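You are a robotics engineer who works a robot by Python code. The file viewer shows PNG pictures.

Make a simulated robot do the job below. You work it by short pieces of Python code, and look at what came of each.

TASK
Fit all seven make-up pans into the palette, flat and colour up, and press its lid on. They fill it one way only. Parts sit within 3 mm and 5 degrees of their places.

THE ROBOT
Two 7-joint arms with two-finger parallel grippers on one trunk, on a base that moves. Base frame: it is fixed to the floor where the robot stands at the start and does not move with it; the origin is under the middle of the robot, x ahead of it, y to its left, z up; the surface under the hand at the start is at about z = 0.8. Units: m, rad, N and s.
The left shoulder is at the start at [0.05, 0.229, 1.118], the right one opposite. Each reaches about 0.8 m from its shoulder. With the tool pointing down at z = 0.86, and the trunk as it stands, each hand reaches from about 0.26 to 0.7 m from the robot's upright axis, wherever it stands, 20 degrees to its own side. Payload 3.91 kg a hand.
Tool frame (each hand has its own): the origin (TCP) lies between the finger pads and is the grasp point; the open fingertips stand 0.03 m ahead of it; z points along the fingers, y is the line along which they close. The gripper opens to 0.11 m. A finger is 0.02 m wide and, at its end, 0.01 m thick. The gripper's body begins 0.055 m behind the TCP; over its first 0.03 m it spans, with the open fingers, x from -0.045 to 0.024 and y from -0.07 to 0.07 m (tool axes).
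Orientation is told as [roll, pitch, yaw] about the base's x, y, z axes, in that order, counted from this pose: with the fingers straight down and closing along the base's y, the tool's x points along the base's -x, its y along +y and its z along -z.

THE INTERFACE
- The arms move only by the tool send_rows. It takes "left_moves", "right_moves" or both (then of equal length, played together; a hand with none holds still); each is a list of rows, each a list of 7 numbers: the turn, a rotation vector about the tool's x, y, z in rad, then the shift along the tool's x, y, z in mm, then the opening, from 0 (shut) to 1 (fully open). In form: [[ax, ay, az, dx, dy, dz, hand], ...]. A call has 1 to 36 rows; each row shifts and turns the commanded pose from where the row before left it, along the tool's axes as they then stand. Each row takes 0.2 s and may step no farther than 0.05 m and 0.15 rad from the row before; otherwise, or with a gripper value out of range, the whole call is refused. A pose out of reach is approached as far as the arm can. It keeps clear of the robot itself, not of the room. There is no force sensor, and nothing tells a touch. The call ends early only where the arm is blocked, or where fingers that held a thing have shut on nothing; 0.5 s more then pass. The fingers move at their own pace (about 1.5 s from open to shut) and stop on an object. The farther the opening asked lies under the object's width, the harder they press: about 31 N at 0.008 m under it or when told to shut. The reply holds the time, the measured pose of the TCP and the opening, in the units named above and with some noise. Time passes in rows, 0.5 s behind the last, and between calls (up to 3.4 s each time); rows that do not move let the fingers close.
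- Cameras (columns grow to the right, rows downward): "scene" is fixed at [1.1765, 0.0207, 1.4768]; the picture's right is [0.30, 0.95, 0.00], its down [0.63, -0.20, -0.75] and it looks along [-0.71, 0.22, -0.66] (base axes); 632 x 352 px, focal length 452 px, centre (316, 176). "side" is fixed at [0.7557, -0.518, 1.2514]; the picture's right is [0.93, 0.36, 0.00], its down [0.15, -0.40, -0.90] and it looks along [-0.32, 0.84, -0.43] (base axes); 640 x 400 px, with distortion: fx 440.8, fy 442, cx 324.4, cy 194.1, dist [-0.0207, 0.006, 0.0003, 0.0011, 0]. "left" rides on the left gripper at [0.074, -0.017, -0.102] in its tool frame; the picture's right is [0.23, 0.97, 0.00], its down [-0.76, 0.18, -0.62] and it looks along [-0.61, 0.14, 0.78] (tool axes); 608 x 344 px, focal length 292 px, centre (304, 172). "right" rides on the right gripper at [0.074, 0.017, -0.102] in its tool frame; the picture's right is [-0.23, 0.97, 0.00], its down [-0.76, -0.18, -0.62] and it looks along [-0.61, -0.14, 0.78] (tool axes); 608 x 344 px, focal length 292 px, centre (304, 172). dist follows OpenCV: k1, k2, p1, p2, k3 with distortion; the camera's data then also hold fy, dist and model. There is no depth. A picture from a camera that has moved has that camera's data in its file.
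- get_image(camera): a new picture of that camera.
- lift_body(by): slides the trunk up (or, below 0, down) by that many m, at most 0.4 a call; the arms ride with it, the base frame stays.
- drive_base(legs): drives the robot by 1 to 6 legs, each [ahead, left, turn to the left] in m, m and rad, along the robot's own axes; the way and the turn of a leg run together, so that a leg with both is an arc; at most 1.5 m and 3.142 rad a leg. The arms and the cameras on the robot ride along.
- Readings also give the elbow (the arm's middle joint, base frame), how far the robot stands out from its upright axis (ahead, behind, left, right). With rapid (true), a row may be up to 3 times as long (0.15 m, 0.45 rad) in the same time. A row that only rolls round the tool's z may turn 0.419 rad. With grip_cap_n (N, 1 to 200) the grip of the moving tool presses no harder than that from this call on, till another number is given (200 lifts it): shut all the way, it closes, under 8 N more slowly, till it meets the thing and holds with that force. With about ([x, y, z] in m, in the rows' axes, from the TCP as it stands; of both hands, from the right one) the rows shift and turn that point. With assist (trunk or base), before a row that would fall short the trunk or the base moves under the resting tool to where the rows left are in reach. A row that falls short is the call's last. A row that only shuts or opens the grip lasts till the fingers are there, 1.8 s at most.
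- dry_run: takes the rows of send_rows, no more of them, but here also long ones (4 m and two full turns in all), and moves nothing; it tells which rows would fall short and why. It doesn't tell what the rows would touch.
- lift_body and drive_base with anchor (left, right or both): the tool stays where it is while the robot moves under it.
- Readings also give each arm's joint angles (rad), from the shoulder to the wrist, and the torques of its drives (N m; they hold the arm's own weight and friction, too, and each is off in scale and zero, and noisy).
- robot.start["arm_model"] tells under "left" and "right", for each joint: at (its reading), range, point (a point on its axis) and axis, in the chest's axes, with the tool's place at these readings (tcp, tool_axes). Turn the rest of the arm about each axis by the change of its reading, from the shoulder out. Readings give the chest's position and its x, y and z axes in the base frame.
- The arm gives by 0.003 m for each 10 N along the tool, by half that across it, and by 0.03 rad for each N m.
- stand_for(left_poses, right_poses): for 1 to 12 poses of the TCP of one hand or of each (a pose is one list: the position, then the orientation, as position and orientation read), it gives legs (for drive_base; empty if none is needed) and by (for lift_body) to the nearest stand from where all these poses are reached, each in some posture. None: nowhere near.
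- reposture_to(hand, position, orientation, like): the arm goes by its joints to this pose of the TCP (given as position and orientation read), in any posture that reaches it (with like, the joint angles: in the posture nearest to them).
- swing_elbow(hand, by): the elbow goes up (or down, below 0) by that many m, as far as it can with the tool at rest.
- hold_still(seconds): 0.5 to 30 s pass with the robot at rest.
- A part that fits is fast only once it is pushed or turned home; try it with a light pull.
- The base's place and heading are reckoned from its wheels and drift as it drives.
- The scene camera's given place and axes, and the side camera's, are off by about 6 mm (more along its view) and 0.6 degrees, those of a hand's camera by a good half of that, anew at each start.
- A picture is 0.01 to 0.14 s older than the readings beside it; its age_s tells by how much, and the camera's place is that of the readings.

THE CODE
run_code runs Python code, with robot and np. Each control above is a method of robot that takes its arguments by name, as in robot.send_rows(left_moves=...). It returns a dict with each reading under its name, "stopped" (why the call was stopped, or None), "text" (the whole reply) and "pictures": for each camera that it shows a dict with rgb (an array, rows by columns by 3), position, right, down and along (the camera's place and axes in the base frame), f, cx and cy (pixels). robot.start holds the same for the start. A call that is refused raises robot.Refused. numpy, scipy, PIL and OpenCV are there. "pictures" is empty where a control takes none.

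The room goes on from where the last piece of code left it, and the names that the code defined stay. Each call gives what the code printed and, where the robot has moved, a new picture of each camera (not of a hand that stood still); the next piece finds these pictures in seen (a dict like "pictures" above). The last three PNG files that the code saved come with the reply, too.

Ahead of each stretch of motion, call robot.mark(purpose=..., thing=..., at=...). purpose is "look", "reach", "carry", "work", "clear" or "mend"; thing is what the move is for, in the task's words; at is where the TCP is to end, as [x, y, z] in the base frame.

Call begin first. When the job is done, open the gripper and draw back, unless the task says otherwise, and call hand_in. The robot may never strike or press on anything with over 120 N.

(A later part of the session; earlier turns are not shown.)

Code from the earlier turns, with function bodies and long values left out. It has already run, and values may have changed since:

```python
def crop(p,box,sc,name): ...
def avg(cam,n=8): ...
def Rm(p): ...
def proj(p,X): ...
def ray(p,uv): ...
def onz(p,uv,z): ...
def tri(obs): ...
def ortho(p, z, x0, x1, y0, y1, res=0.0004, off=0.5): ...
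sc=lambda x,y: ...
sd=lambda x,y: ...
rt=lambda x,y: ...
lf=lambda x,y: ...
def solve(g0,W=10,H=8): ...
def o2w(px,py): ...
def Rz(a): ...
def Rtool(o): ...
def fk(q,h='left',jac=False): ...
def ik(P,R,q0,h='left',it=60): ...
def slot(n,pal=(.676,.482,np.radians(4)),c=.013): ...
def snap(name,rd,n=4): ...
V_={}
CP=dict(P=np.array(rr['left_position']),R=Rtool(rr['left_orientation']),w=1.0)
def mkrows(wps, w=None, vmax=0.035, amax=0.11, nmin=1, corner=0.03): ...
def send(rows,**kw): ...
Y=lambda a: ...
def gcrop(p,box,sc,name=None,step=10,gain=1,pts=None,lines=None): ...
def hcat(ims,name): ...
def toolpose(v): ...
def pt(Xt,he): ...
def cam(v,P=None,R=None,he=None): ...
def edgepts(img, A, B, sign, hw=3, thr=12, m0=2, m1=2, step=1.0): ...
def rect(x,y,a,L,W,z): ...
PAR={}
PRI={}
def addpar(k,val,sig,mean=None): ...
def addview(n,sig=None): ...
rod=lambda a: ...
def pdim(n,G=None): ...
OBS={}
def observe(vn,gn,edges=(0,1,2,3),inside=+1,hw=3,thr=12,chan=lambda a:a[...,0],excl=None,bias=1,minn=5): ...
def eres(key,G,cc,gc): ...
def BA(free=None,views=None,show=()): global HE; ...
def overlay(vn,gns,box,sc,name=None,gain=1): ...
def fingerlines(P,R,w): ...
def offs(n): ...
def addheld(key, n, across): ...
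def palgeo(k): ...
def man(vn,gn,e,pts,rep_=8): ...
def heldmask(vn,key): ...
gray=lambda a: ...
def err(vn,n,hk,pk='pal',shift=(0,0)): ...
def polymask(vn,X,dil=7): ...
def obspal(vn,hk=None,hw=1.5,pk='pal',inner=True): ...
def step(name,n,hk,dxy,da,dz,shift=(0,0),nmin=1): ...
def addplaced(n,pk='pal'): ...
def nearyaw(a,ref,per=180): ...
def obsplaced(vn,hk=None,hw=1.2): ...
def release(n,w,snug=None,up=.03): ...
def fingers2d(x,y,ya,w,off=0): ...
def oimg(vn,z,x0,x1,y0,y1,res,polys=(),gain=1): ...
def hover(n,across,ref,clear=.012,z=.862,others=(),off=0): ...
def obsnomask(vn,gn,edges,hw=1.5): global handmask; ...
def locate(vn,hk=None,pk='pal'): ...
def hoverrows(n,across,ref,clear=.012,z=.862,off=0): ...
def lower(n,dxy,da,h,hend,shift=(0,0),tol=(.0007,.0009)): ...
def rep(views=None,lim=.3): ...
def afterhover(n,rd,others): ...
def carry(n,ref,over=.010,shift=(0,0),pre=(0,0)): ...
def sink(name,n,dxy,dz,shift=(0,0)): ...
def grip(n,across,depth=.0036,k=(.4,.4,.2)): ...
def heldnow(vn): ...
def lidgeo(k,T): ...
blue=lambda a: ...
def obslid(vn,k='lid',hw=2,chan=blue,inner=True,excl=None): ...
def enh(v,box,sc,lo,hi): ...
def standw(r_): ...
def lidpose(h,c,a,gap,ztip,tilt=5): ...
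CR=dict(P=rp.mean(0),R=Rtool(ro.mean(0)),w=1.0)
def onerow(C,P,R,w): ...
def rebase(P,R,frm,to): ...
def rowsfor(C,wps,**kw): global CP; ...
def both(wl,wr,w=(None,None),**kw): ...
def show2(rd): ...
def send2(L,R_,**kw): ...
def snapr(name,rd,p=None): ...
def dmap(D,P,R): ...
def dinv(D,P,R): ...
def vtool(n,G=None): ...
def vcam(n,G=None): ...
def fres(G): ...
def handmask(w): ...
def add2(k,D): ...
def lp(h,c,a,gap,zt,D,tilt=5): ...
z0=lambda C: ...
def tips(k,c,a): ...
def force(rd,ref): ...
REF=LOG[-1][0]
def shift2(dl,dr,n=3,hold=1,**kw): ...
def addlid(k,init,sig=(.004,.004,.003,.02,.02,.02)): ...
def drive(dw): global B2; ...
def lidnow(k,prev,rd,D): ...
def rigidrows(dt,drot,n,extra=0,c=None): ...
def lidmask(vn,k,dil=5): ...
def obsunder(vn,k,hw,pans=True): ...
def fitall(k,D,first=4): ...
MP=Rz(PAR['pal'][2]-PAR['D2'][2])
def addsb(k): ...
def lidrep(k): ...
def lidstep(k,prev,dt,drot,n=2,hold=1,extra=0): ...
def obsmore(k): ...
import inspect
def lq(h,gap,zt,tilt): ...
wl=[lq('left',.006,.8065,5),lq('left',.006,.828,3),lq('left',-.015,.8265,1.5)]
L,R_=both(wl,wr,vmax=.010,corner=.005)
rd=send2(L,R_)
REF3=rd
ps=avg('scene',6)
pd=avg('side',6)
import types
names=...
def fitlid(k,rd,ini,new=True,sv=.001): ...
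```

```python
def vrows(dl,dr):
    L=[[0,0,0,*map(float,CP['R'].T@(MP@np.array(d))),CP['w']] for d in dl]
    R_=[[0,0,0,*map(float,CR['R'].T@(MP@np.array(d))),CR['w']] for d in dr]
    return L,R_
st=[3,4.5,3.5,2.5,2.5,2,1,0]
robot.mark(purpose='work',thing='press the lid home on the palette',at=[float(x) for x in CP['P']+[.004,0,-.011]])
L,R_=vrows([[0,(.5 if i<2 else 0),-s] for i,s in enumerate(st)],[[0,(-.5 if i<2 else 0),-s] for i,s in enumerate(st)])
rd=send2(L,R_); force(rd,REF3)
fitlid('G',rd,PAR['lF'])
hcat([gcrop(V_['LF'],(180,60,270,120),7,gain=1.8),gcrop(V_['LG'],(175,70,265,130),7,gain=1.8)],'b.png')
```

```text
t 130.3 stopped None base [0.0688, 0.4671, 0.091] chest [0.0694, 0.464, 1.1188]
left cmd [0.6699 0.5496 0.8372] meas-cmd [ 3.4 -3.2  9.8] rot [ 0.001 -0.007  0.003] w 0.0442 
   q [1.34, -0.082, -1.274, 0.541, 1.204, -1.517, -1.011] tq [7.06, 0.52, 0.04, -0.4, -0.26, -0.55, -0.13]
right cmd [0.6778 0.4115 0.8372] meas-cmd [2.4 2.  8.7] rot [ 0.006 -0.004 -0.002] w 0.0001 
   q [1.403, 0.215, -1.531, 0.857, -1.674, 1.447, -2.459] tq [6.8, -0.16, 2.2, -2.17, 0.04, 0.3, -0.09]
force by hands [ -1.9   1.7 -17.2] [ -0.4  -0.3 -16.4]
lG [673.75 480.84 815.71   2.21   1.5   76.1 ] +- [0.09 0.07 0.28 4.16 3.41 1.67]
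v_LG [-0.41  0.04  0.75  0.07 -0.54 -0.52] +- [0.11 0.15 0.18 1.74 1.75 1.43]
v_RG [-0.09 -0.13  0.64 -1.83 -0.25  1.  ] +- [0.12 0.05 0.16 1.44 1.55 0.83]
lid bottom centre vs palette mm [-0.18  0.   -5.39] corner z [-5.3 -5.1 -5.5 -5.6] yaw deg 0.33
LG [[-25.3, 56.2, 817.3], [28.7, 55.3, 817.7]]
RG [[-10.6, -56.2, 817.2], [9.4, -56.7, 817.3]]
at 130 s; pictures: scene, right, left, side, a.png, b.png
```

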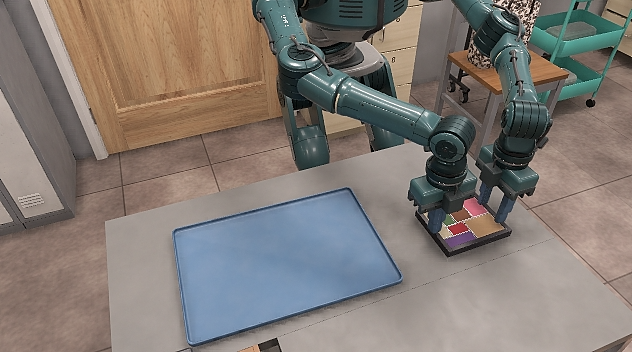

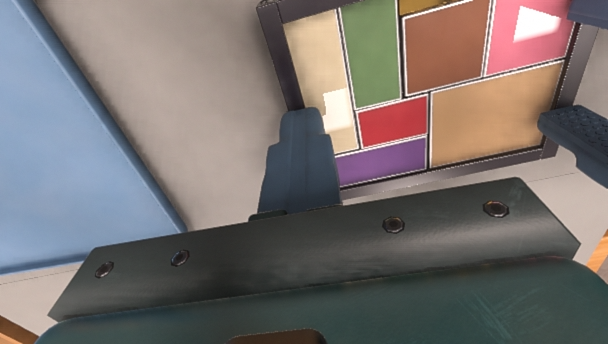

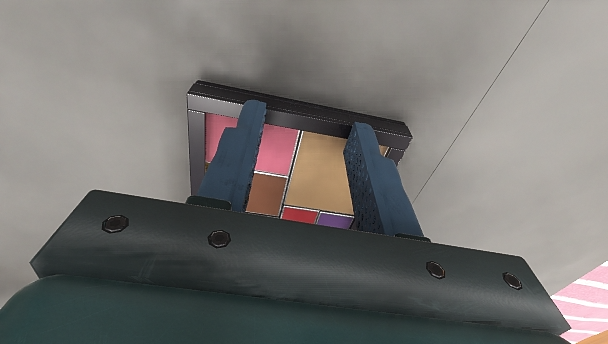

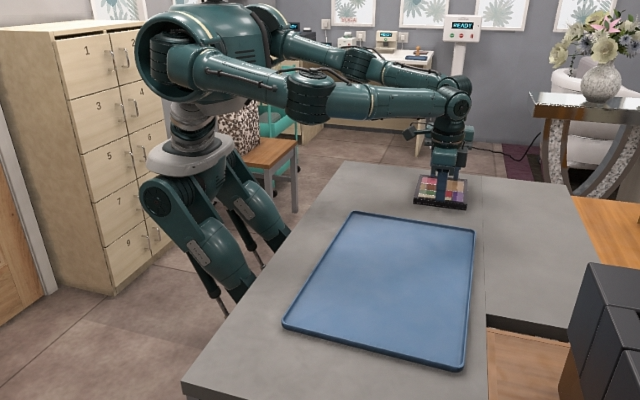

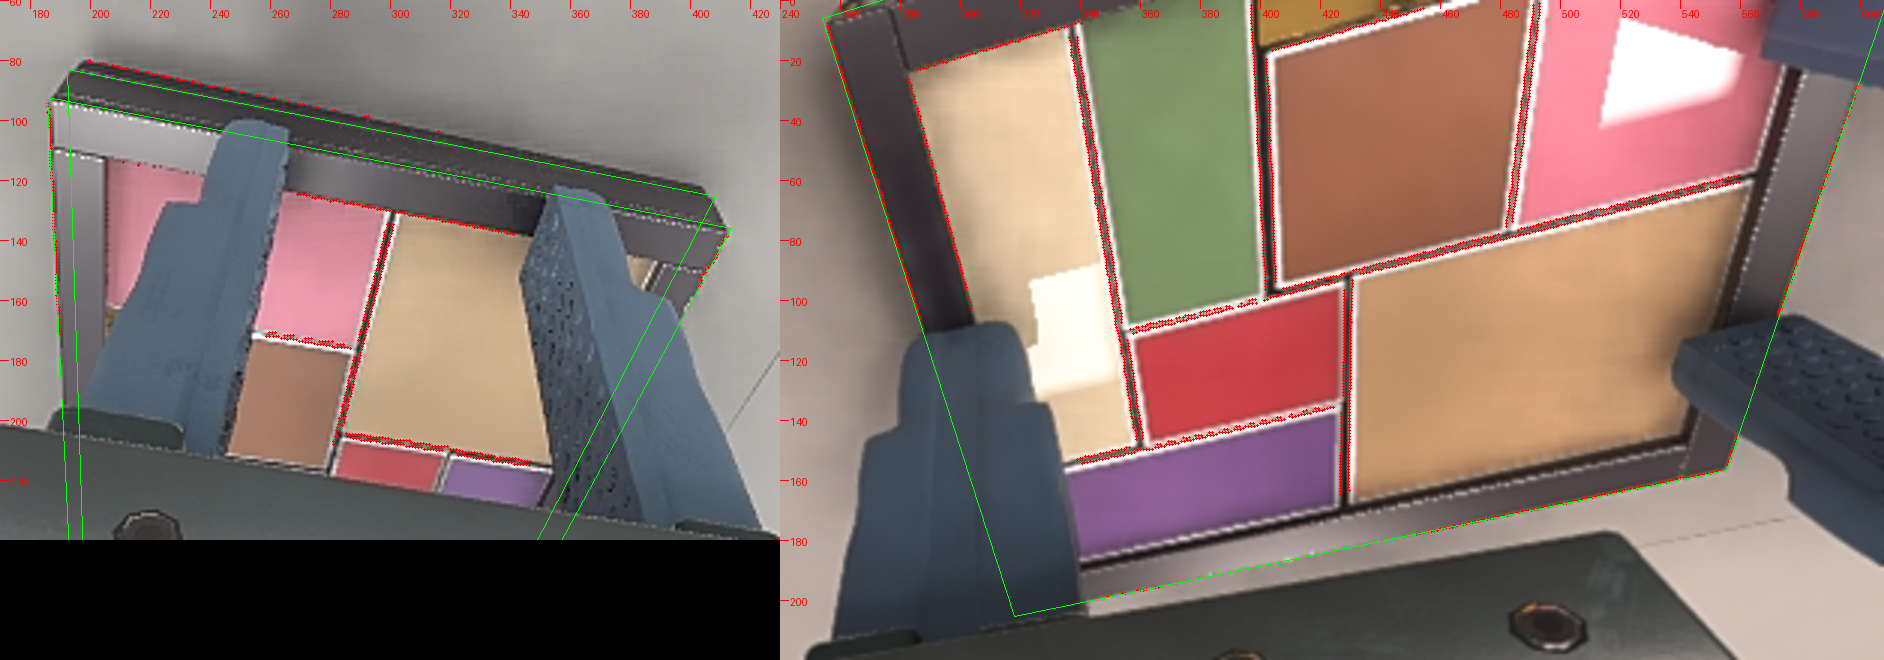

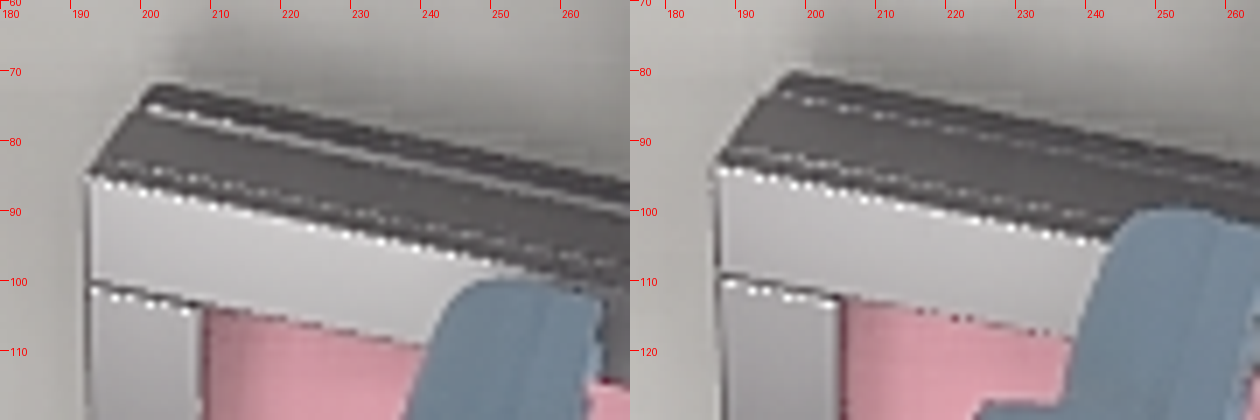

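```python
robot.mark(purpose='clear',thing='lid (ease off after pressing it home)',at=[float(x) for x in CP['P']+[.004,0,.019]])
st=[2,4,5,4.5,2.5,1]
L,R_=vrows([[0,(-.5 if i>3 else 0),s] for i,s in enumerate(st)],[[0,(.5 if i>3 else 0),s] for i,s in enumerate(st)])
rd=send2(L,R_); force(rd,REF3)
fitlid('H',rd,PAR['lG'])
hcat([gcrop(V_['LF'],(180,60,270,120),7,gain=1.8),gcrop(V_['LH'],(180,60,270,120),7,gain=1.8)],'b.png')
hcat([gcrop(V_['LF'],(330,90,420,150),7,gain=1.8),gcrop(V_['LH'],(330,90,420,150),7,gain=1.8)],'c.png')
```

```text
t 131.9 stopped None base [0.0688, 0.4671, 0.091] chest [0.0713, 0.464, 1.1185]
left cmd [0.6699 0.5486 0.8562] meas-cmd [ 4.5 -0.9  0.6] rot [0.002 0.    0.004] w 0.0449 
   q [1.354, -0.072, -1.264, 0.569, 1.204, -1.545, -0.997] tq [18.11, -0.8, 3.08, 2.11, -0.04, -0.06, -0.03]
right cmd [0.6777 0.4125 0.8562] meas-cmd [2.3 0.3 0.5] rot [ 0.001  0.004 -0.002] w 0.0001 
   q [1.421, 0.223, -1.527, 0.88, -1.665, 1.473, -2.445] tq [16.48, -0.48, 6.46, -1.67, 0.08, 0.21, -0.1]
force by hands [-0.5  0.3  1.7] [-0.2 -0.4  1.1]
lH [673.77 480.81 815.77   0.65   3.39  75.59] +- [0.09 0.07 0.27 3.84 3.89 1.75]
v_LH [-0.22 -0.29 -0.18  0.35 -1.02  0.62] +- [0.12 0.15 0.19 1.69 1.72 1.19]
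v_RH [ 0.28  0.15  0.01 -1.16 -0.1   0.38] +- [0.13 0.07 0.18 1.5  1.6  0.83]
lid bottom centre vs palette mm [-0.18 -0.04 -5.33] corner z [-5.5 -5.1 -5.2 -5.6] yaw deg 0.30
LH [[-24.6, 56.7, 826.6], [29.4, 55.9, 826.6]]
RH [[-11.2, -56.2, 826.5], [8.8, -56.7, 826.4]]
at 132 s; pictures: scene, right, left, side, a.png, b.png, c.png
```

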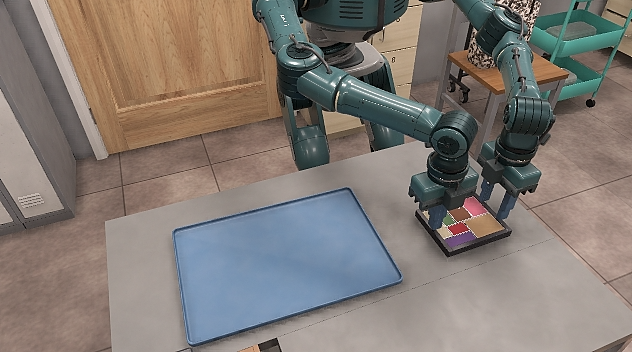

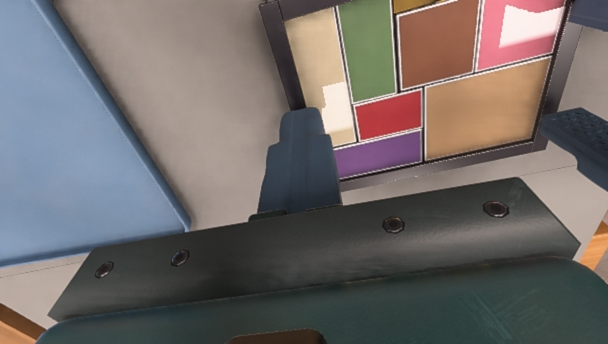

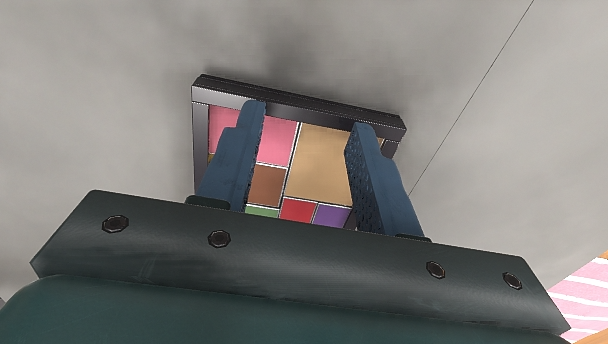

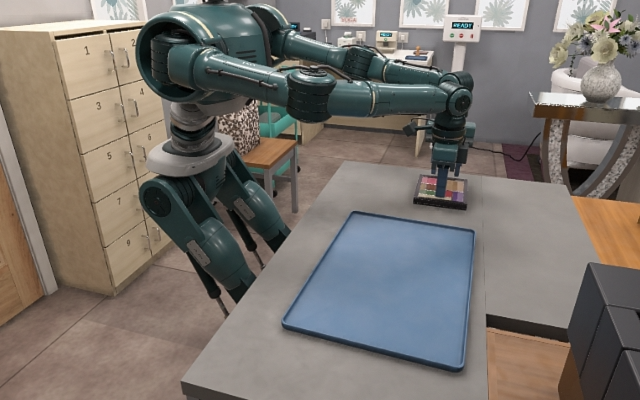

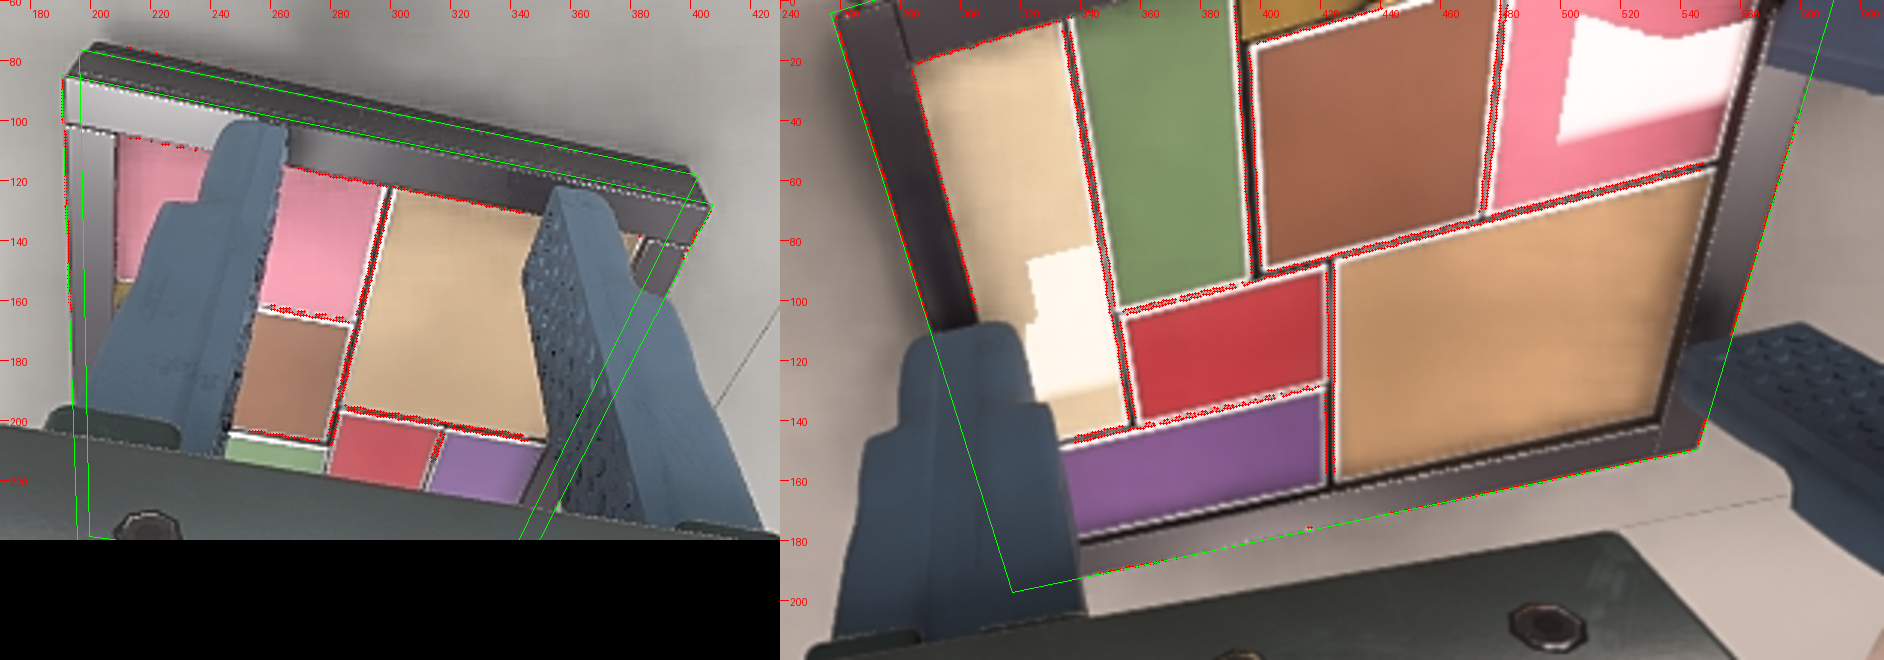

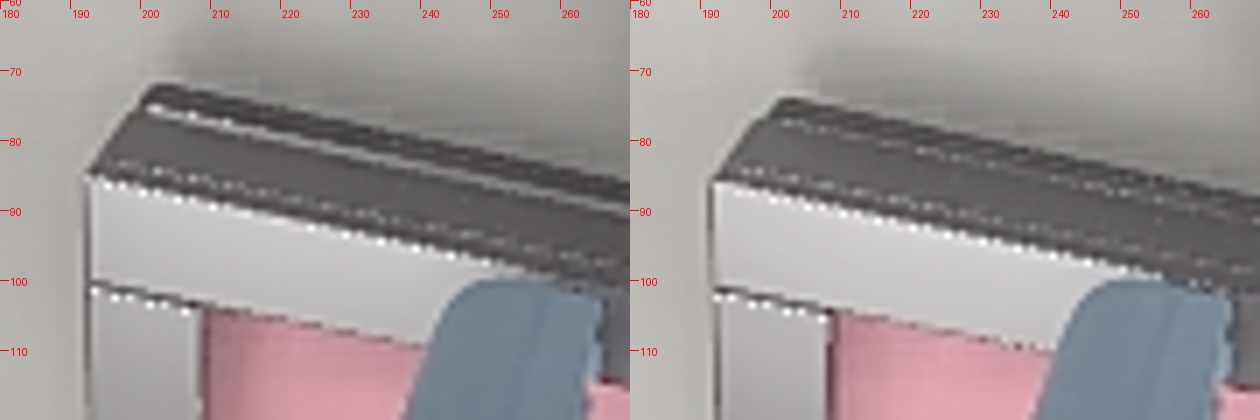

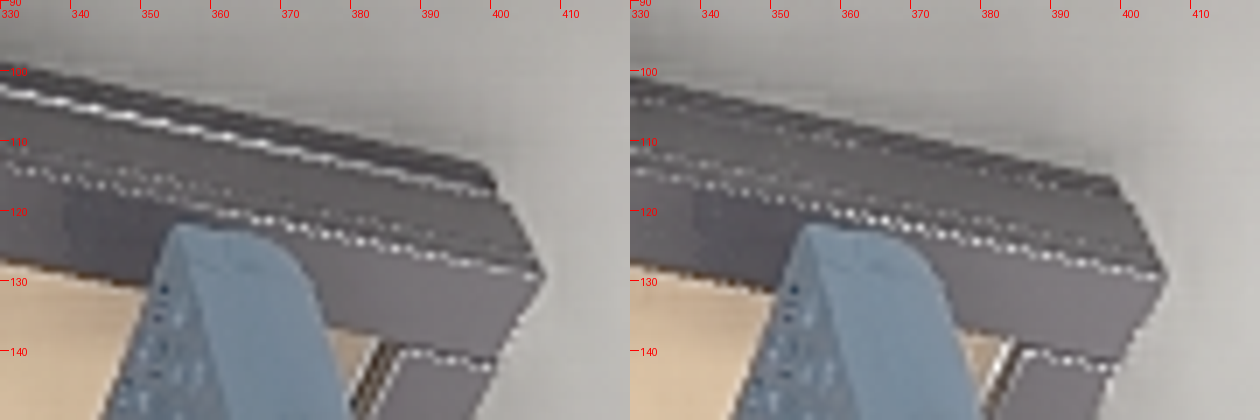

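```python
c=PAR['lH'][:2].copy(); a=PAR['lD'][5]+.004
wl=[lq('left',.0065,.8265,4),lq('left',.0065,.8106,5),lq('left',.002,.8106,5)]
wr=[lq('right',.0055,.8265,4),lq('right',.0055,.8098,5),lq('right',.0003,.8098,5)]
L,R_=both(wl,wr,vmax=.010,corner=.005)
def tail(rows,Rend,ds,w): return rows+[[0,0,0,*map(float,Rend.T@(MP@np.array(d))),w] for d in ds]
sq=[2.5,2.5,2,1]
L=tail(L,wl[-1][1],[[0,-s,0] for s in sq],CP['w']); R_=tail(R_,wr[-1][1],[[0,s,0] for s in sq],CR['w'])
robot.mark(purpose='reach',thing='lid (by its ends, for a light pull)',at=[float(x) for x in wl[-1][0]])
rd=send2(L,R_); force(rd,REF3); REF4=rd
fitlid('I',rd,PAR['lH'],sv=.0015)
SI=(avg('scene',10),avg('side',10))
hcat([gcrop(V_['LI'],(170,90,420,190),6,gain=1.8)],'b.png')
```

```text
t 134.4 stopped None base [0.0688, 0.467, 0.091] chest [0.0708, 0.464, 1.1185]
left cmd [0.6686 0.559  0.8396] meas-cmd [ 3.   5.8 -0.7] rot [ 0.024 -0.001  0.01 ] w 0.0449 
   q [1.304, 0.002, -1.239, 0.642, 1.201, -1.511, -0.997] tq [18.1, -9.11, 4.81, 5.88, 2.19, 1.25, -0.03]
right cmd [0.6784 0.403  0.8388] meas-cmd [ 2.9 -6.5  0.9] rot [-0.016  0.006 -0.006] w 0.0001 
   q [1.382, 0.271, -1.511, 0.888, -1.655, 1.426, -2.487] tq [16.1, -7.27, 8.09, 1.47, 1.8, -1.9, -0.05]
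force by hands [ -0.3 -11.9   2.1] [ 2.  12.1 -1.8]
lI [673.83 480.85 815.67   4.26   6.05  74.58] +- [0.13 0.07 0.34 5.29 3.72 1.35]
v_LI [-0.12 -0.46  0.43 -0.5  -0.1  -0.44] +- [0.13 0.26 0.35 1.95 1.88 1.72]
v_RI [ 0.91  0.02  0.03 -1.03 -0.15 -1.89] +- [0.12 0.06 0.19 1.34 1.52 0.87]
lid bottom centre vs palette mm [-0.15  0.03 -5.43] corner z [-5.5 -4.8 -5.4 -6.1] yaw deg 0.24
LI [[-25.3, 72.6, 808.8], [28.7, 72.4, 808.9]]
RI [[-10.8, -70.7, 809.4], [9.2, -71.1, 809.3]]
at 134 s; pictures: scene, right, left, side, a.png, b.png
```

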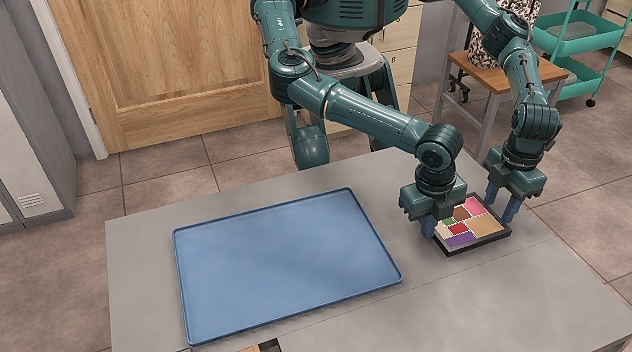

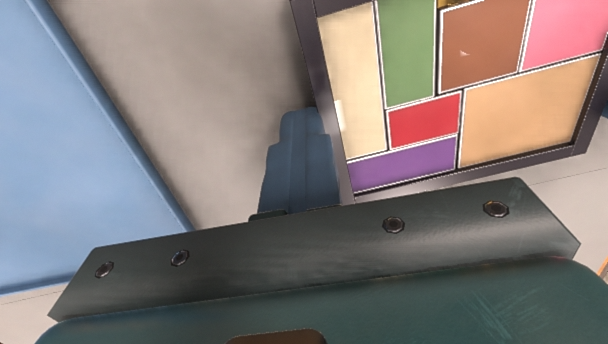

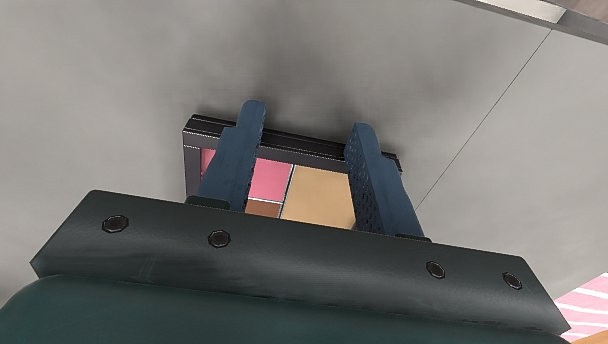

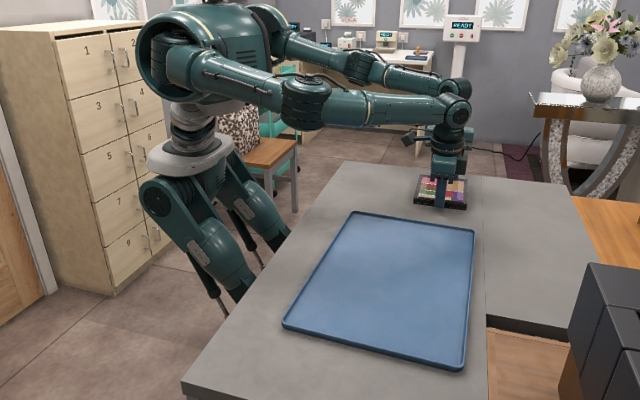

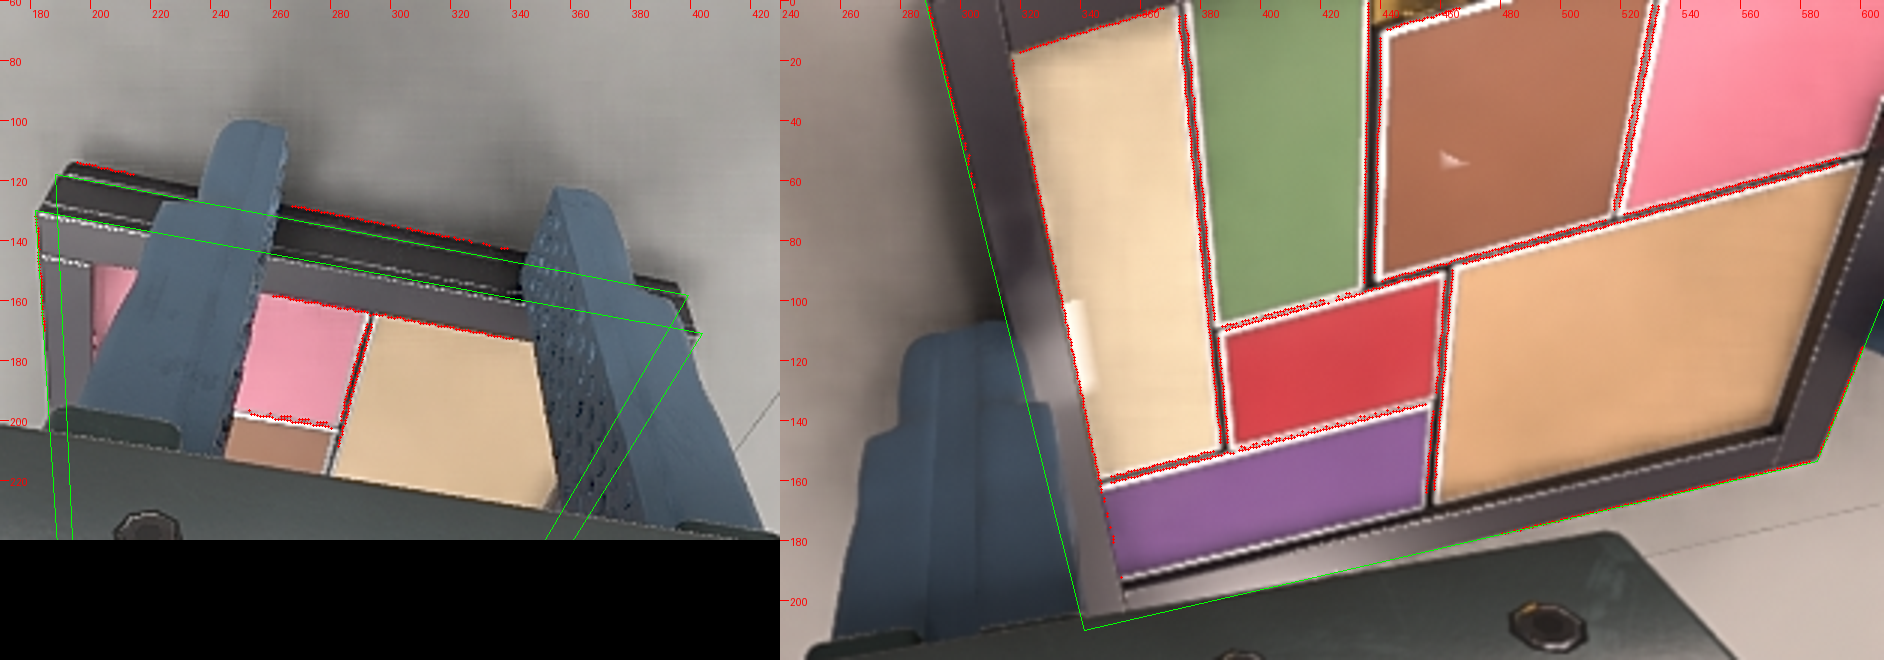

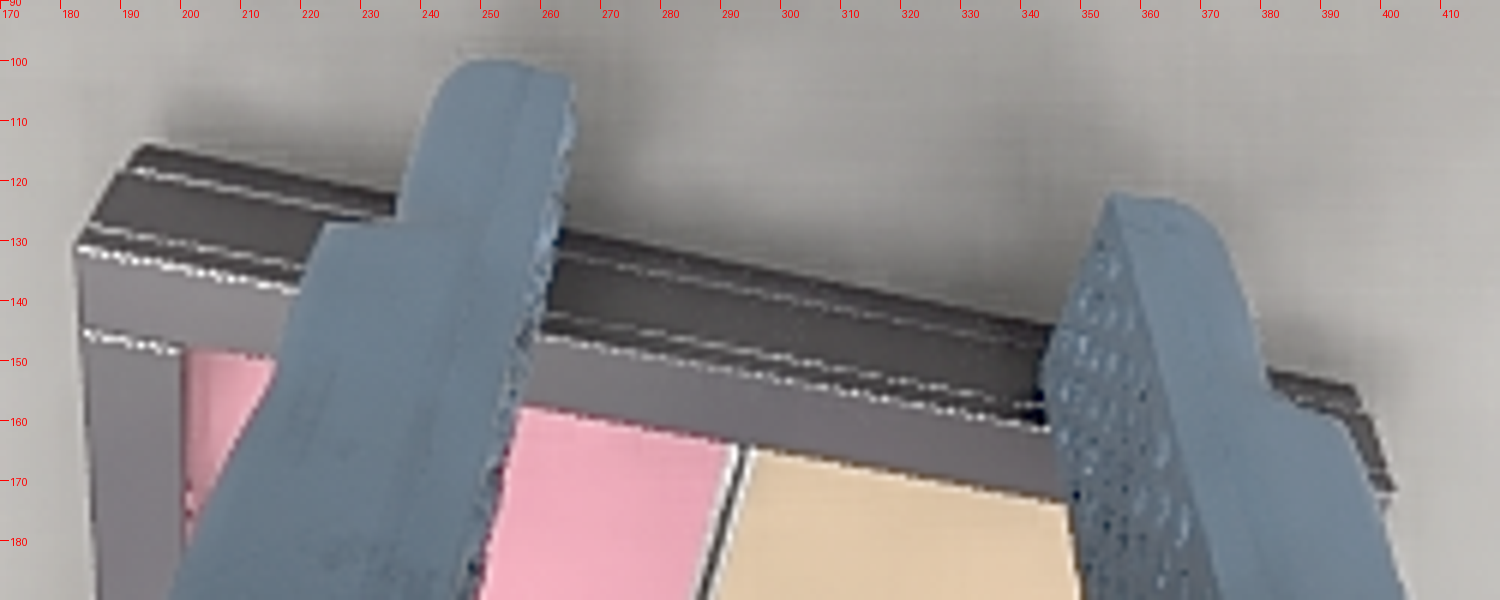

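```python
robot.mark(purpose='work',thing='light pull on the lid to check that it holds',at=[float(x) for x in np.array(rd['left_position'])+[0,0,.005]])
st=[1.5,2.2,1.5,0]
L,R_=vrows([[0,0,s*.9] for s in st],[[0,0,s*1.1] for s in st])
rd=send2(L,R_); force(rd,REF3); force(rd,REF4)
snap('LJ',rd); snapr('RJ',rd)
print(np.array(rd['left_position'])-REF4['left_position'],np.array(rd['right_position'])-REF4['right_position'])
SJ=(avg('scene',10),avg('side',10))
hcat([gcrop(V_['LI'],(170,95,300,210),6,gain=1.8),gcrop(V_['LJ'],(170,95,300,210),6,gain=1.8)],'a.png')
hcat([gcrop(V_['RI'],(280,0,608,220),3),gcrop(V_['RJ'],(280,0,608,220),3)],'b.png')
hcat([gcrop(SI[1],(405,165,480,220),10,gain=1.5),gcrop(SJ[1],(405,165,480,220),10,gain=1.5)],'c.png')
```

```text
t 135.3 stopped None base [0.0688, 0.4671, 0.091] chest [0.0716, 0.4641, 1.1185]
left cmd [0.6686 0.559  0.8443] meas-cmd [ 3.4  5.8 -2. ] rot [0.03  0.001 0.01 ] w 0.0449 
   q [1.311, 0.003, -1.237, 0.648, 1.199, -1.524, -0.995] tq [18.81, -8.51, 5.54, 6.68, 2.4, 1.26, -0.03]
right cmd [0.6784 0.403  0.8445] meas-cmd [ 4.9 -4.4 -2. ] rot [-0.02   0.005 -0.008] w 0.0001 
   q [1.389, 0.272, -1.511, 0.894, -1.655, 1.431, -2.48] tq [17.64, -6.86, 9.53, 2.65, 2.18, -1.48, -0.02]
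force by hands [ -0.7 -12.3   4.1] [-0.8 11.8  3.2]
force by hands [-0.4 -0.4  2. ] [-2.6 -0.3  5. ]
[0.0004 0.     0.0034] [0.002  0.0021 0.0028]
at 135 s; pictures: scene, right, left, side, a.png, b.png, c.png
```

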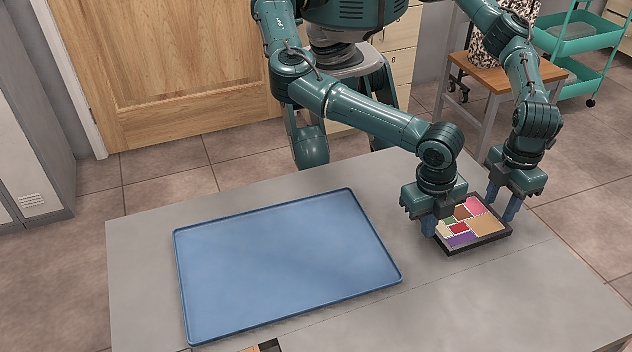

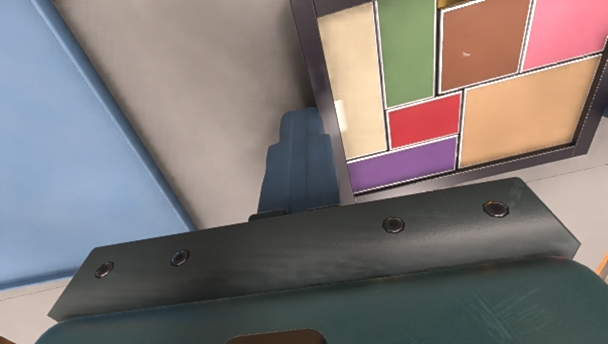

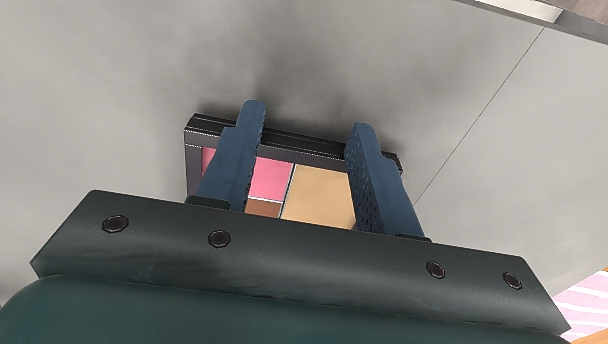

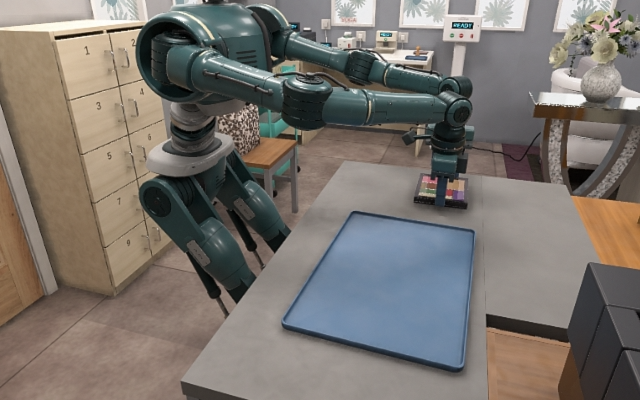

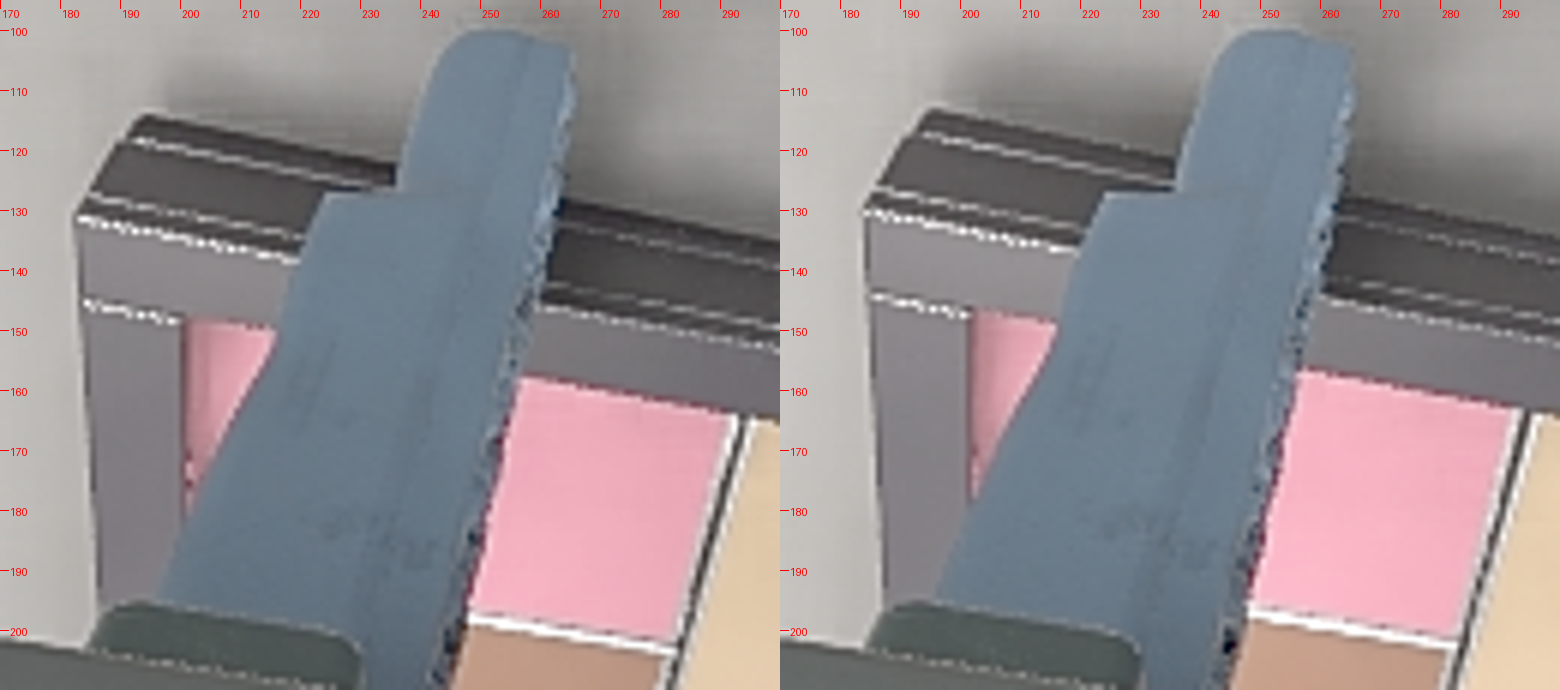

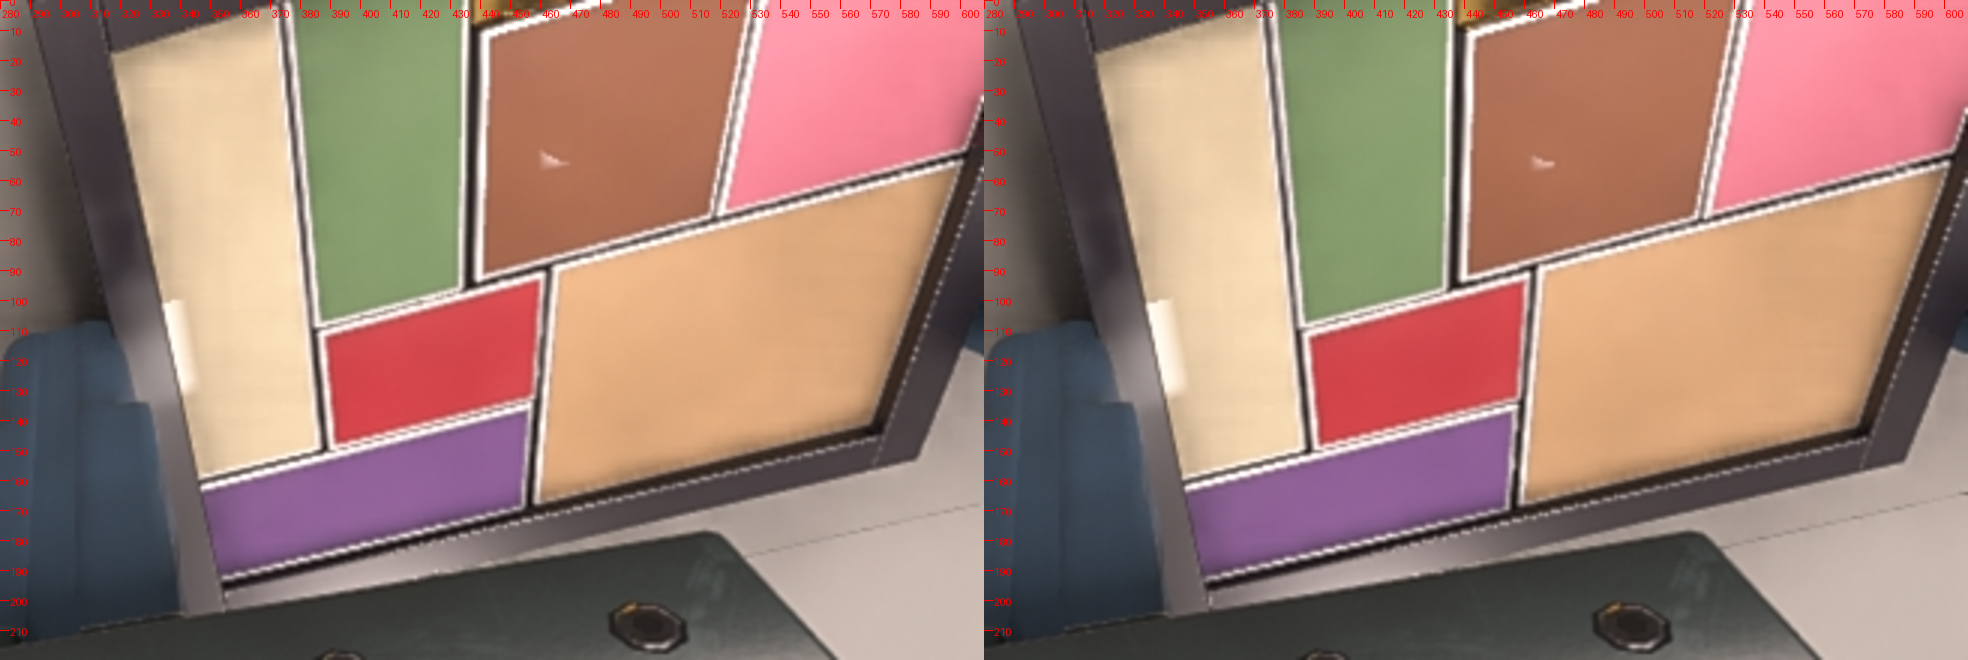

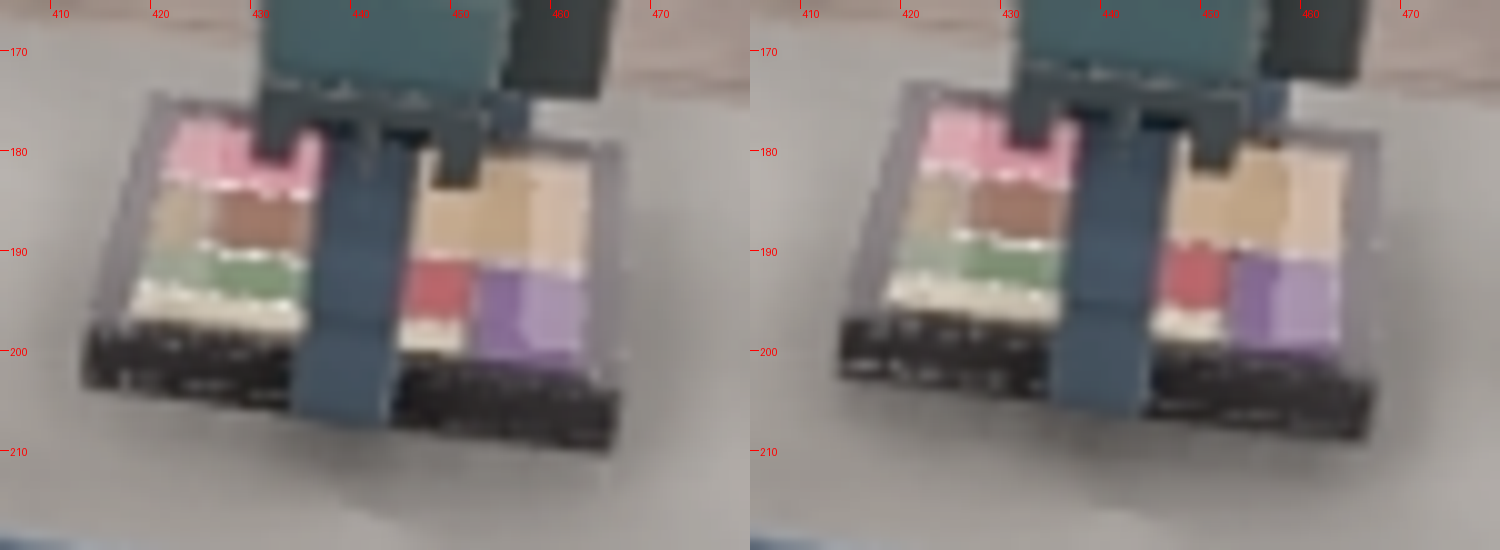

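```python
st=[1.5,2.2,1.3,.5]
L1,R1=vrows([[0,0,-s] for s in st],[[0,0,-s] for s in st])
# plan the withdrawal from the set-down pose, and dry-run it all first
keepL,keepR=CP['P'].copy(),CR['P'].copy()
CP['P']=keepL+MP@[0,0,-.0055]; CR['P']=keepR+MP@[0,0,-.0055]
rel=[2,4,5,6]
La,Ra=vrows([[0,s,0] for s in rel],[[0,-s,0] for s in rel])
CP['P']=CP['P']+MP@[0,.017,0]; CR['P']=CR['P']+MP@[0,-.017,0]
wl=[(CP['P']+MP@[0,.012,.03],CP['R']),(CP['P']+MP@[-.09,.05,.13],lq('left',0,.8,0)[1])]
wr=[(CR['P']+MP@[0,-.012,.03],CR['R']),(CR['P']+MP@[-.09,-.06,.13],lq('right',0,.8,0)[1])]
Lb,Rb=both(wl,wr,w=(lambda i,n,p:1. if i>=1 else .41,lambda i,n,p:1. if p[2]>.875 else 0.),vmax=.028,corner=.02)
CP['P'],CR['P']=keepL,keepR
txt=robot.dry_run(left_moves=L1+La+Lb,right_moves=R1+Ra+Rb)['text']; print(txt,len(Lb),[r[6] for r in Rb])
assert 'every row' in txt
robot.mark(purpose='carry',thing='closed palette (set it back on the table)',at=[float(x) for x in REF4['left_position']])
rd=send2(L1,R1); F=force(rd,REF3)
dz=[rd['left_position'][2]-REF4['left_position'][2],rd['right_position'][2]-REF4['right_position'][2]]; print('dz',dz)
if max(dz)<.0016:
    robot.mark(purpose='clear',thing='closed palette',at=[float(x) for x in wl[-1][0]])
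    rd=send2(La+Lb,Ra+Rb)
```

```text
every row is in reach 10 [0.0, 0.0, 0.0, 1.0, 1.0, 1.0, 1.0, 1.0, 1.0, 1.0]
t 136.3 stopped None base [0.0688, 0.4671, 0.091] chest [0.0711, 0.4641, 1.1186]
left cmd [0.6686 0.559  0.8388] meas-cmd [4.8 5.4 0.5] rot [ 0.028 -0.001  0.012] w 0.0447 
   q [1.306, 0.0, -1.237, 0.637, 1.197, -1.515, -1.0] tq [16.09, -8.81, 4.83, 5.64, 2.04, 1.56, -0.12]
right cmd [0.6784 0.403  0.839 ] meas-cmd [ 3.5 -4.8 -0.3] rot [-0.015  0.004 -0.009] w 0.0001 
   q [1.382, 0.267, -1.513, 0.883, -1.655, 1.424, -2.487] tq [15.58, -6.84, 8.15, 1.73, 1.96, -1.28, -0.11]
force by hands [  1.3 -12.3  -1.7] [-0.7 10.8 -0.8]
dz [0.00040000000000006697, -0.0010000000000000009]
t 139.6 stopped None base [0.0688, 0.4671, 0.091] chest [0.0714, 0.464, 1.118]
left cmd [0.5742 0.6197 0.9688] meas-cmd [ 2.2 -3.7 -0.9] rot [ 0.007 -0.003  0.004] w 0.1097 
   q [1.471, 0.422, -1.293, 1.442, 1.44, -1.794, -0.611] tq [15.58, -0.12, 6.0, 0.48, 0.01, -0.1, -0.05]
right cmd [0.5938 0.3201 0.969 ] meas-cmd [ 2.7  1.3 -1.3] rot [ 0.003 -0.002 -0.002] w 0.1098 
   q [1.576, 0.675, -1.454, 1.555, -1.569, 1.688, -2.224] tq [13.64, -0.7, 8.29, -1.85, 0.22, 0.28, -0.09]
at 140 s; pictures: scene, right, left, side
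```

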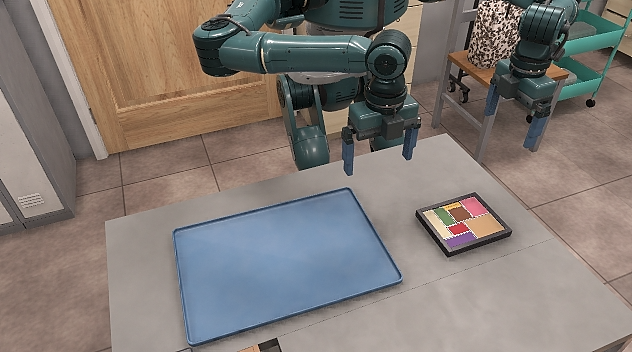

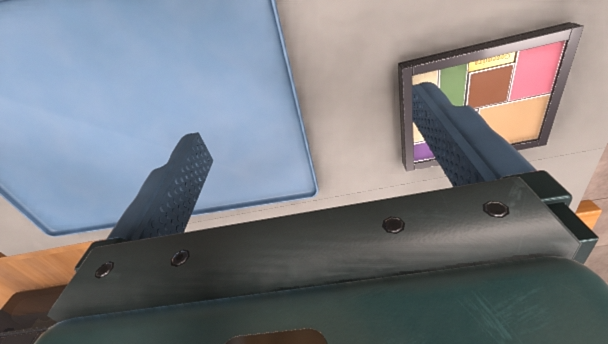

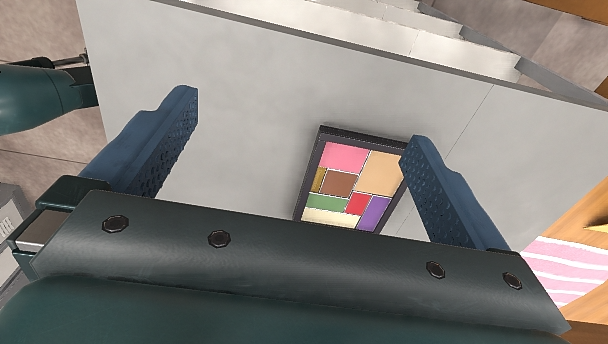

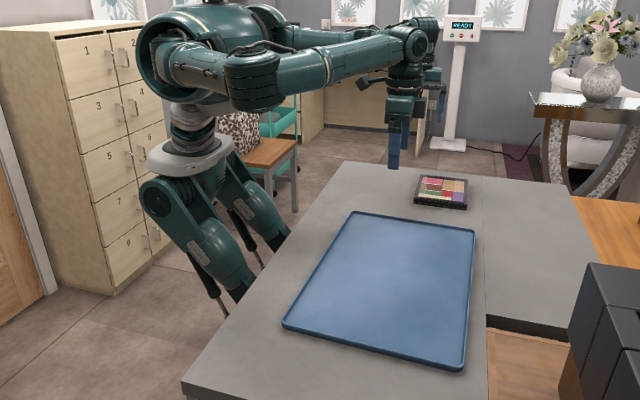

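```python
fl=avg('left',8);fr_=avg('right',8);fs=avg('scene',10);fd=avg('side',10)
hcat([gcrop(fl,(280,110,430,240),6,gain=1.6,step=20),gcrop(fr_,(385,10,595,180),5,gain=1.5,step=20)],'a.png')
hcat([gcrop(fs,(405,180,525,268),8,gain=1.5,step=20),gcrop(fd,(405,165,480,220),10,gain=1.5,step=20)],'b.png')
```

```text
at 140 s; pictures: a.png, b.png
```

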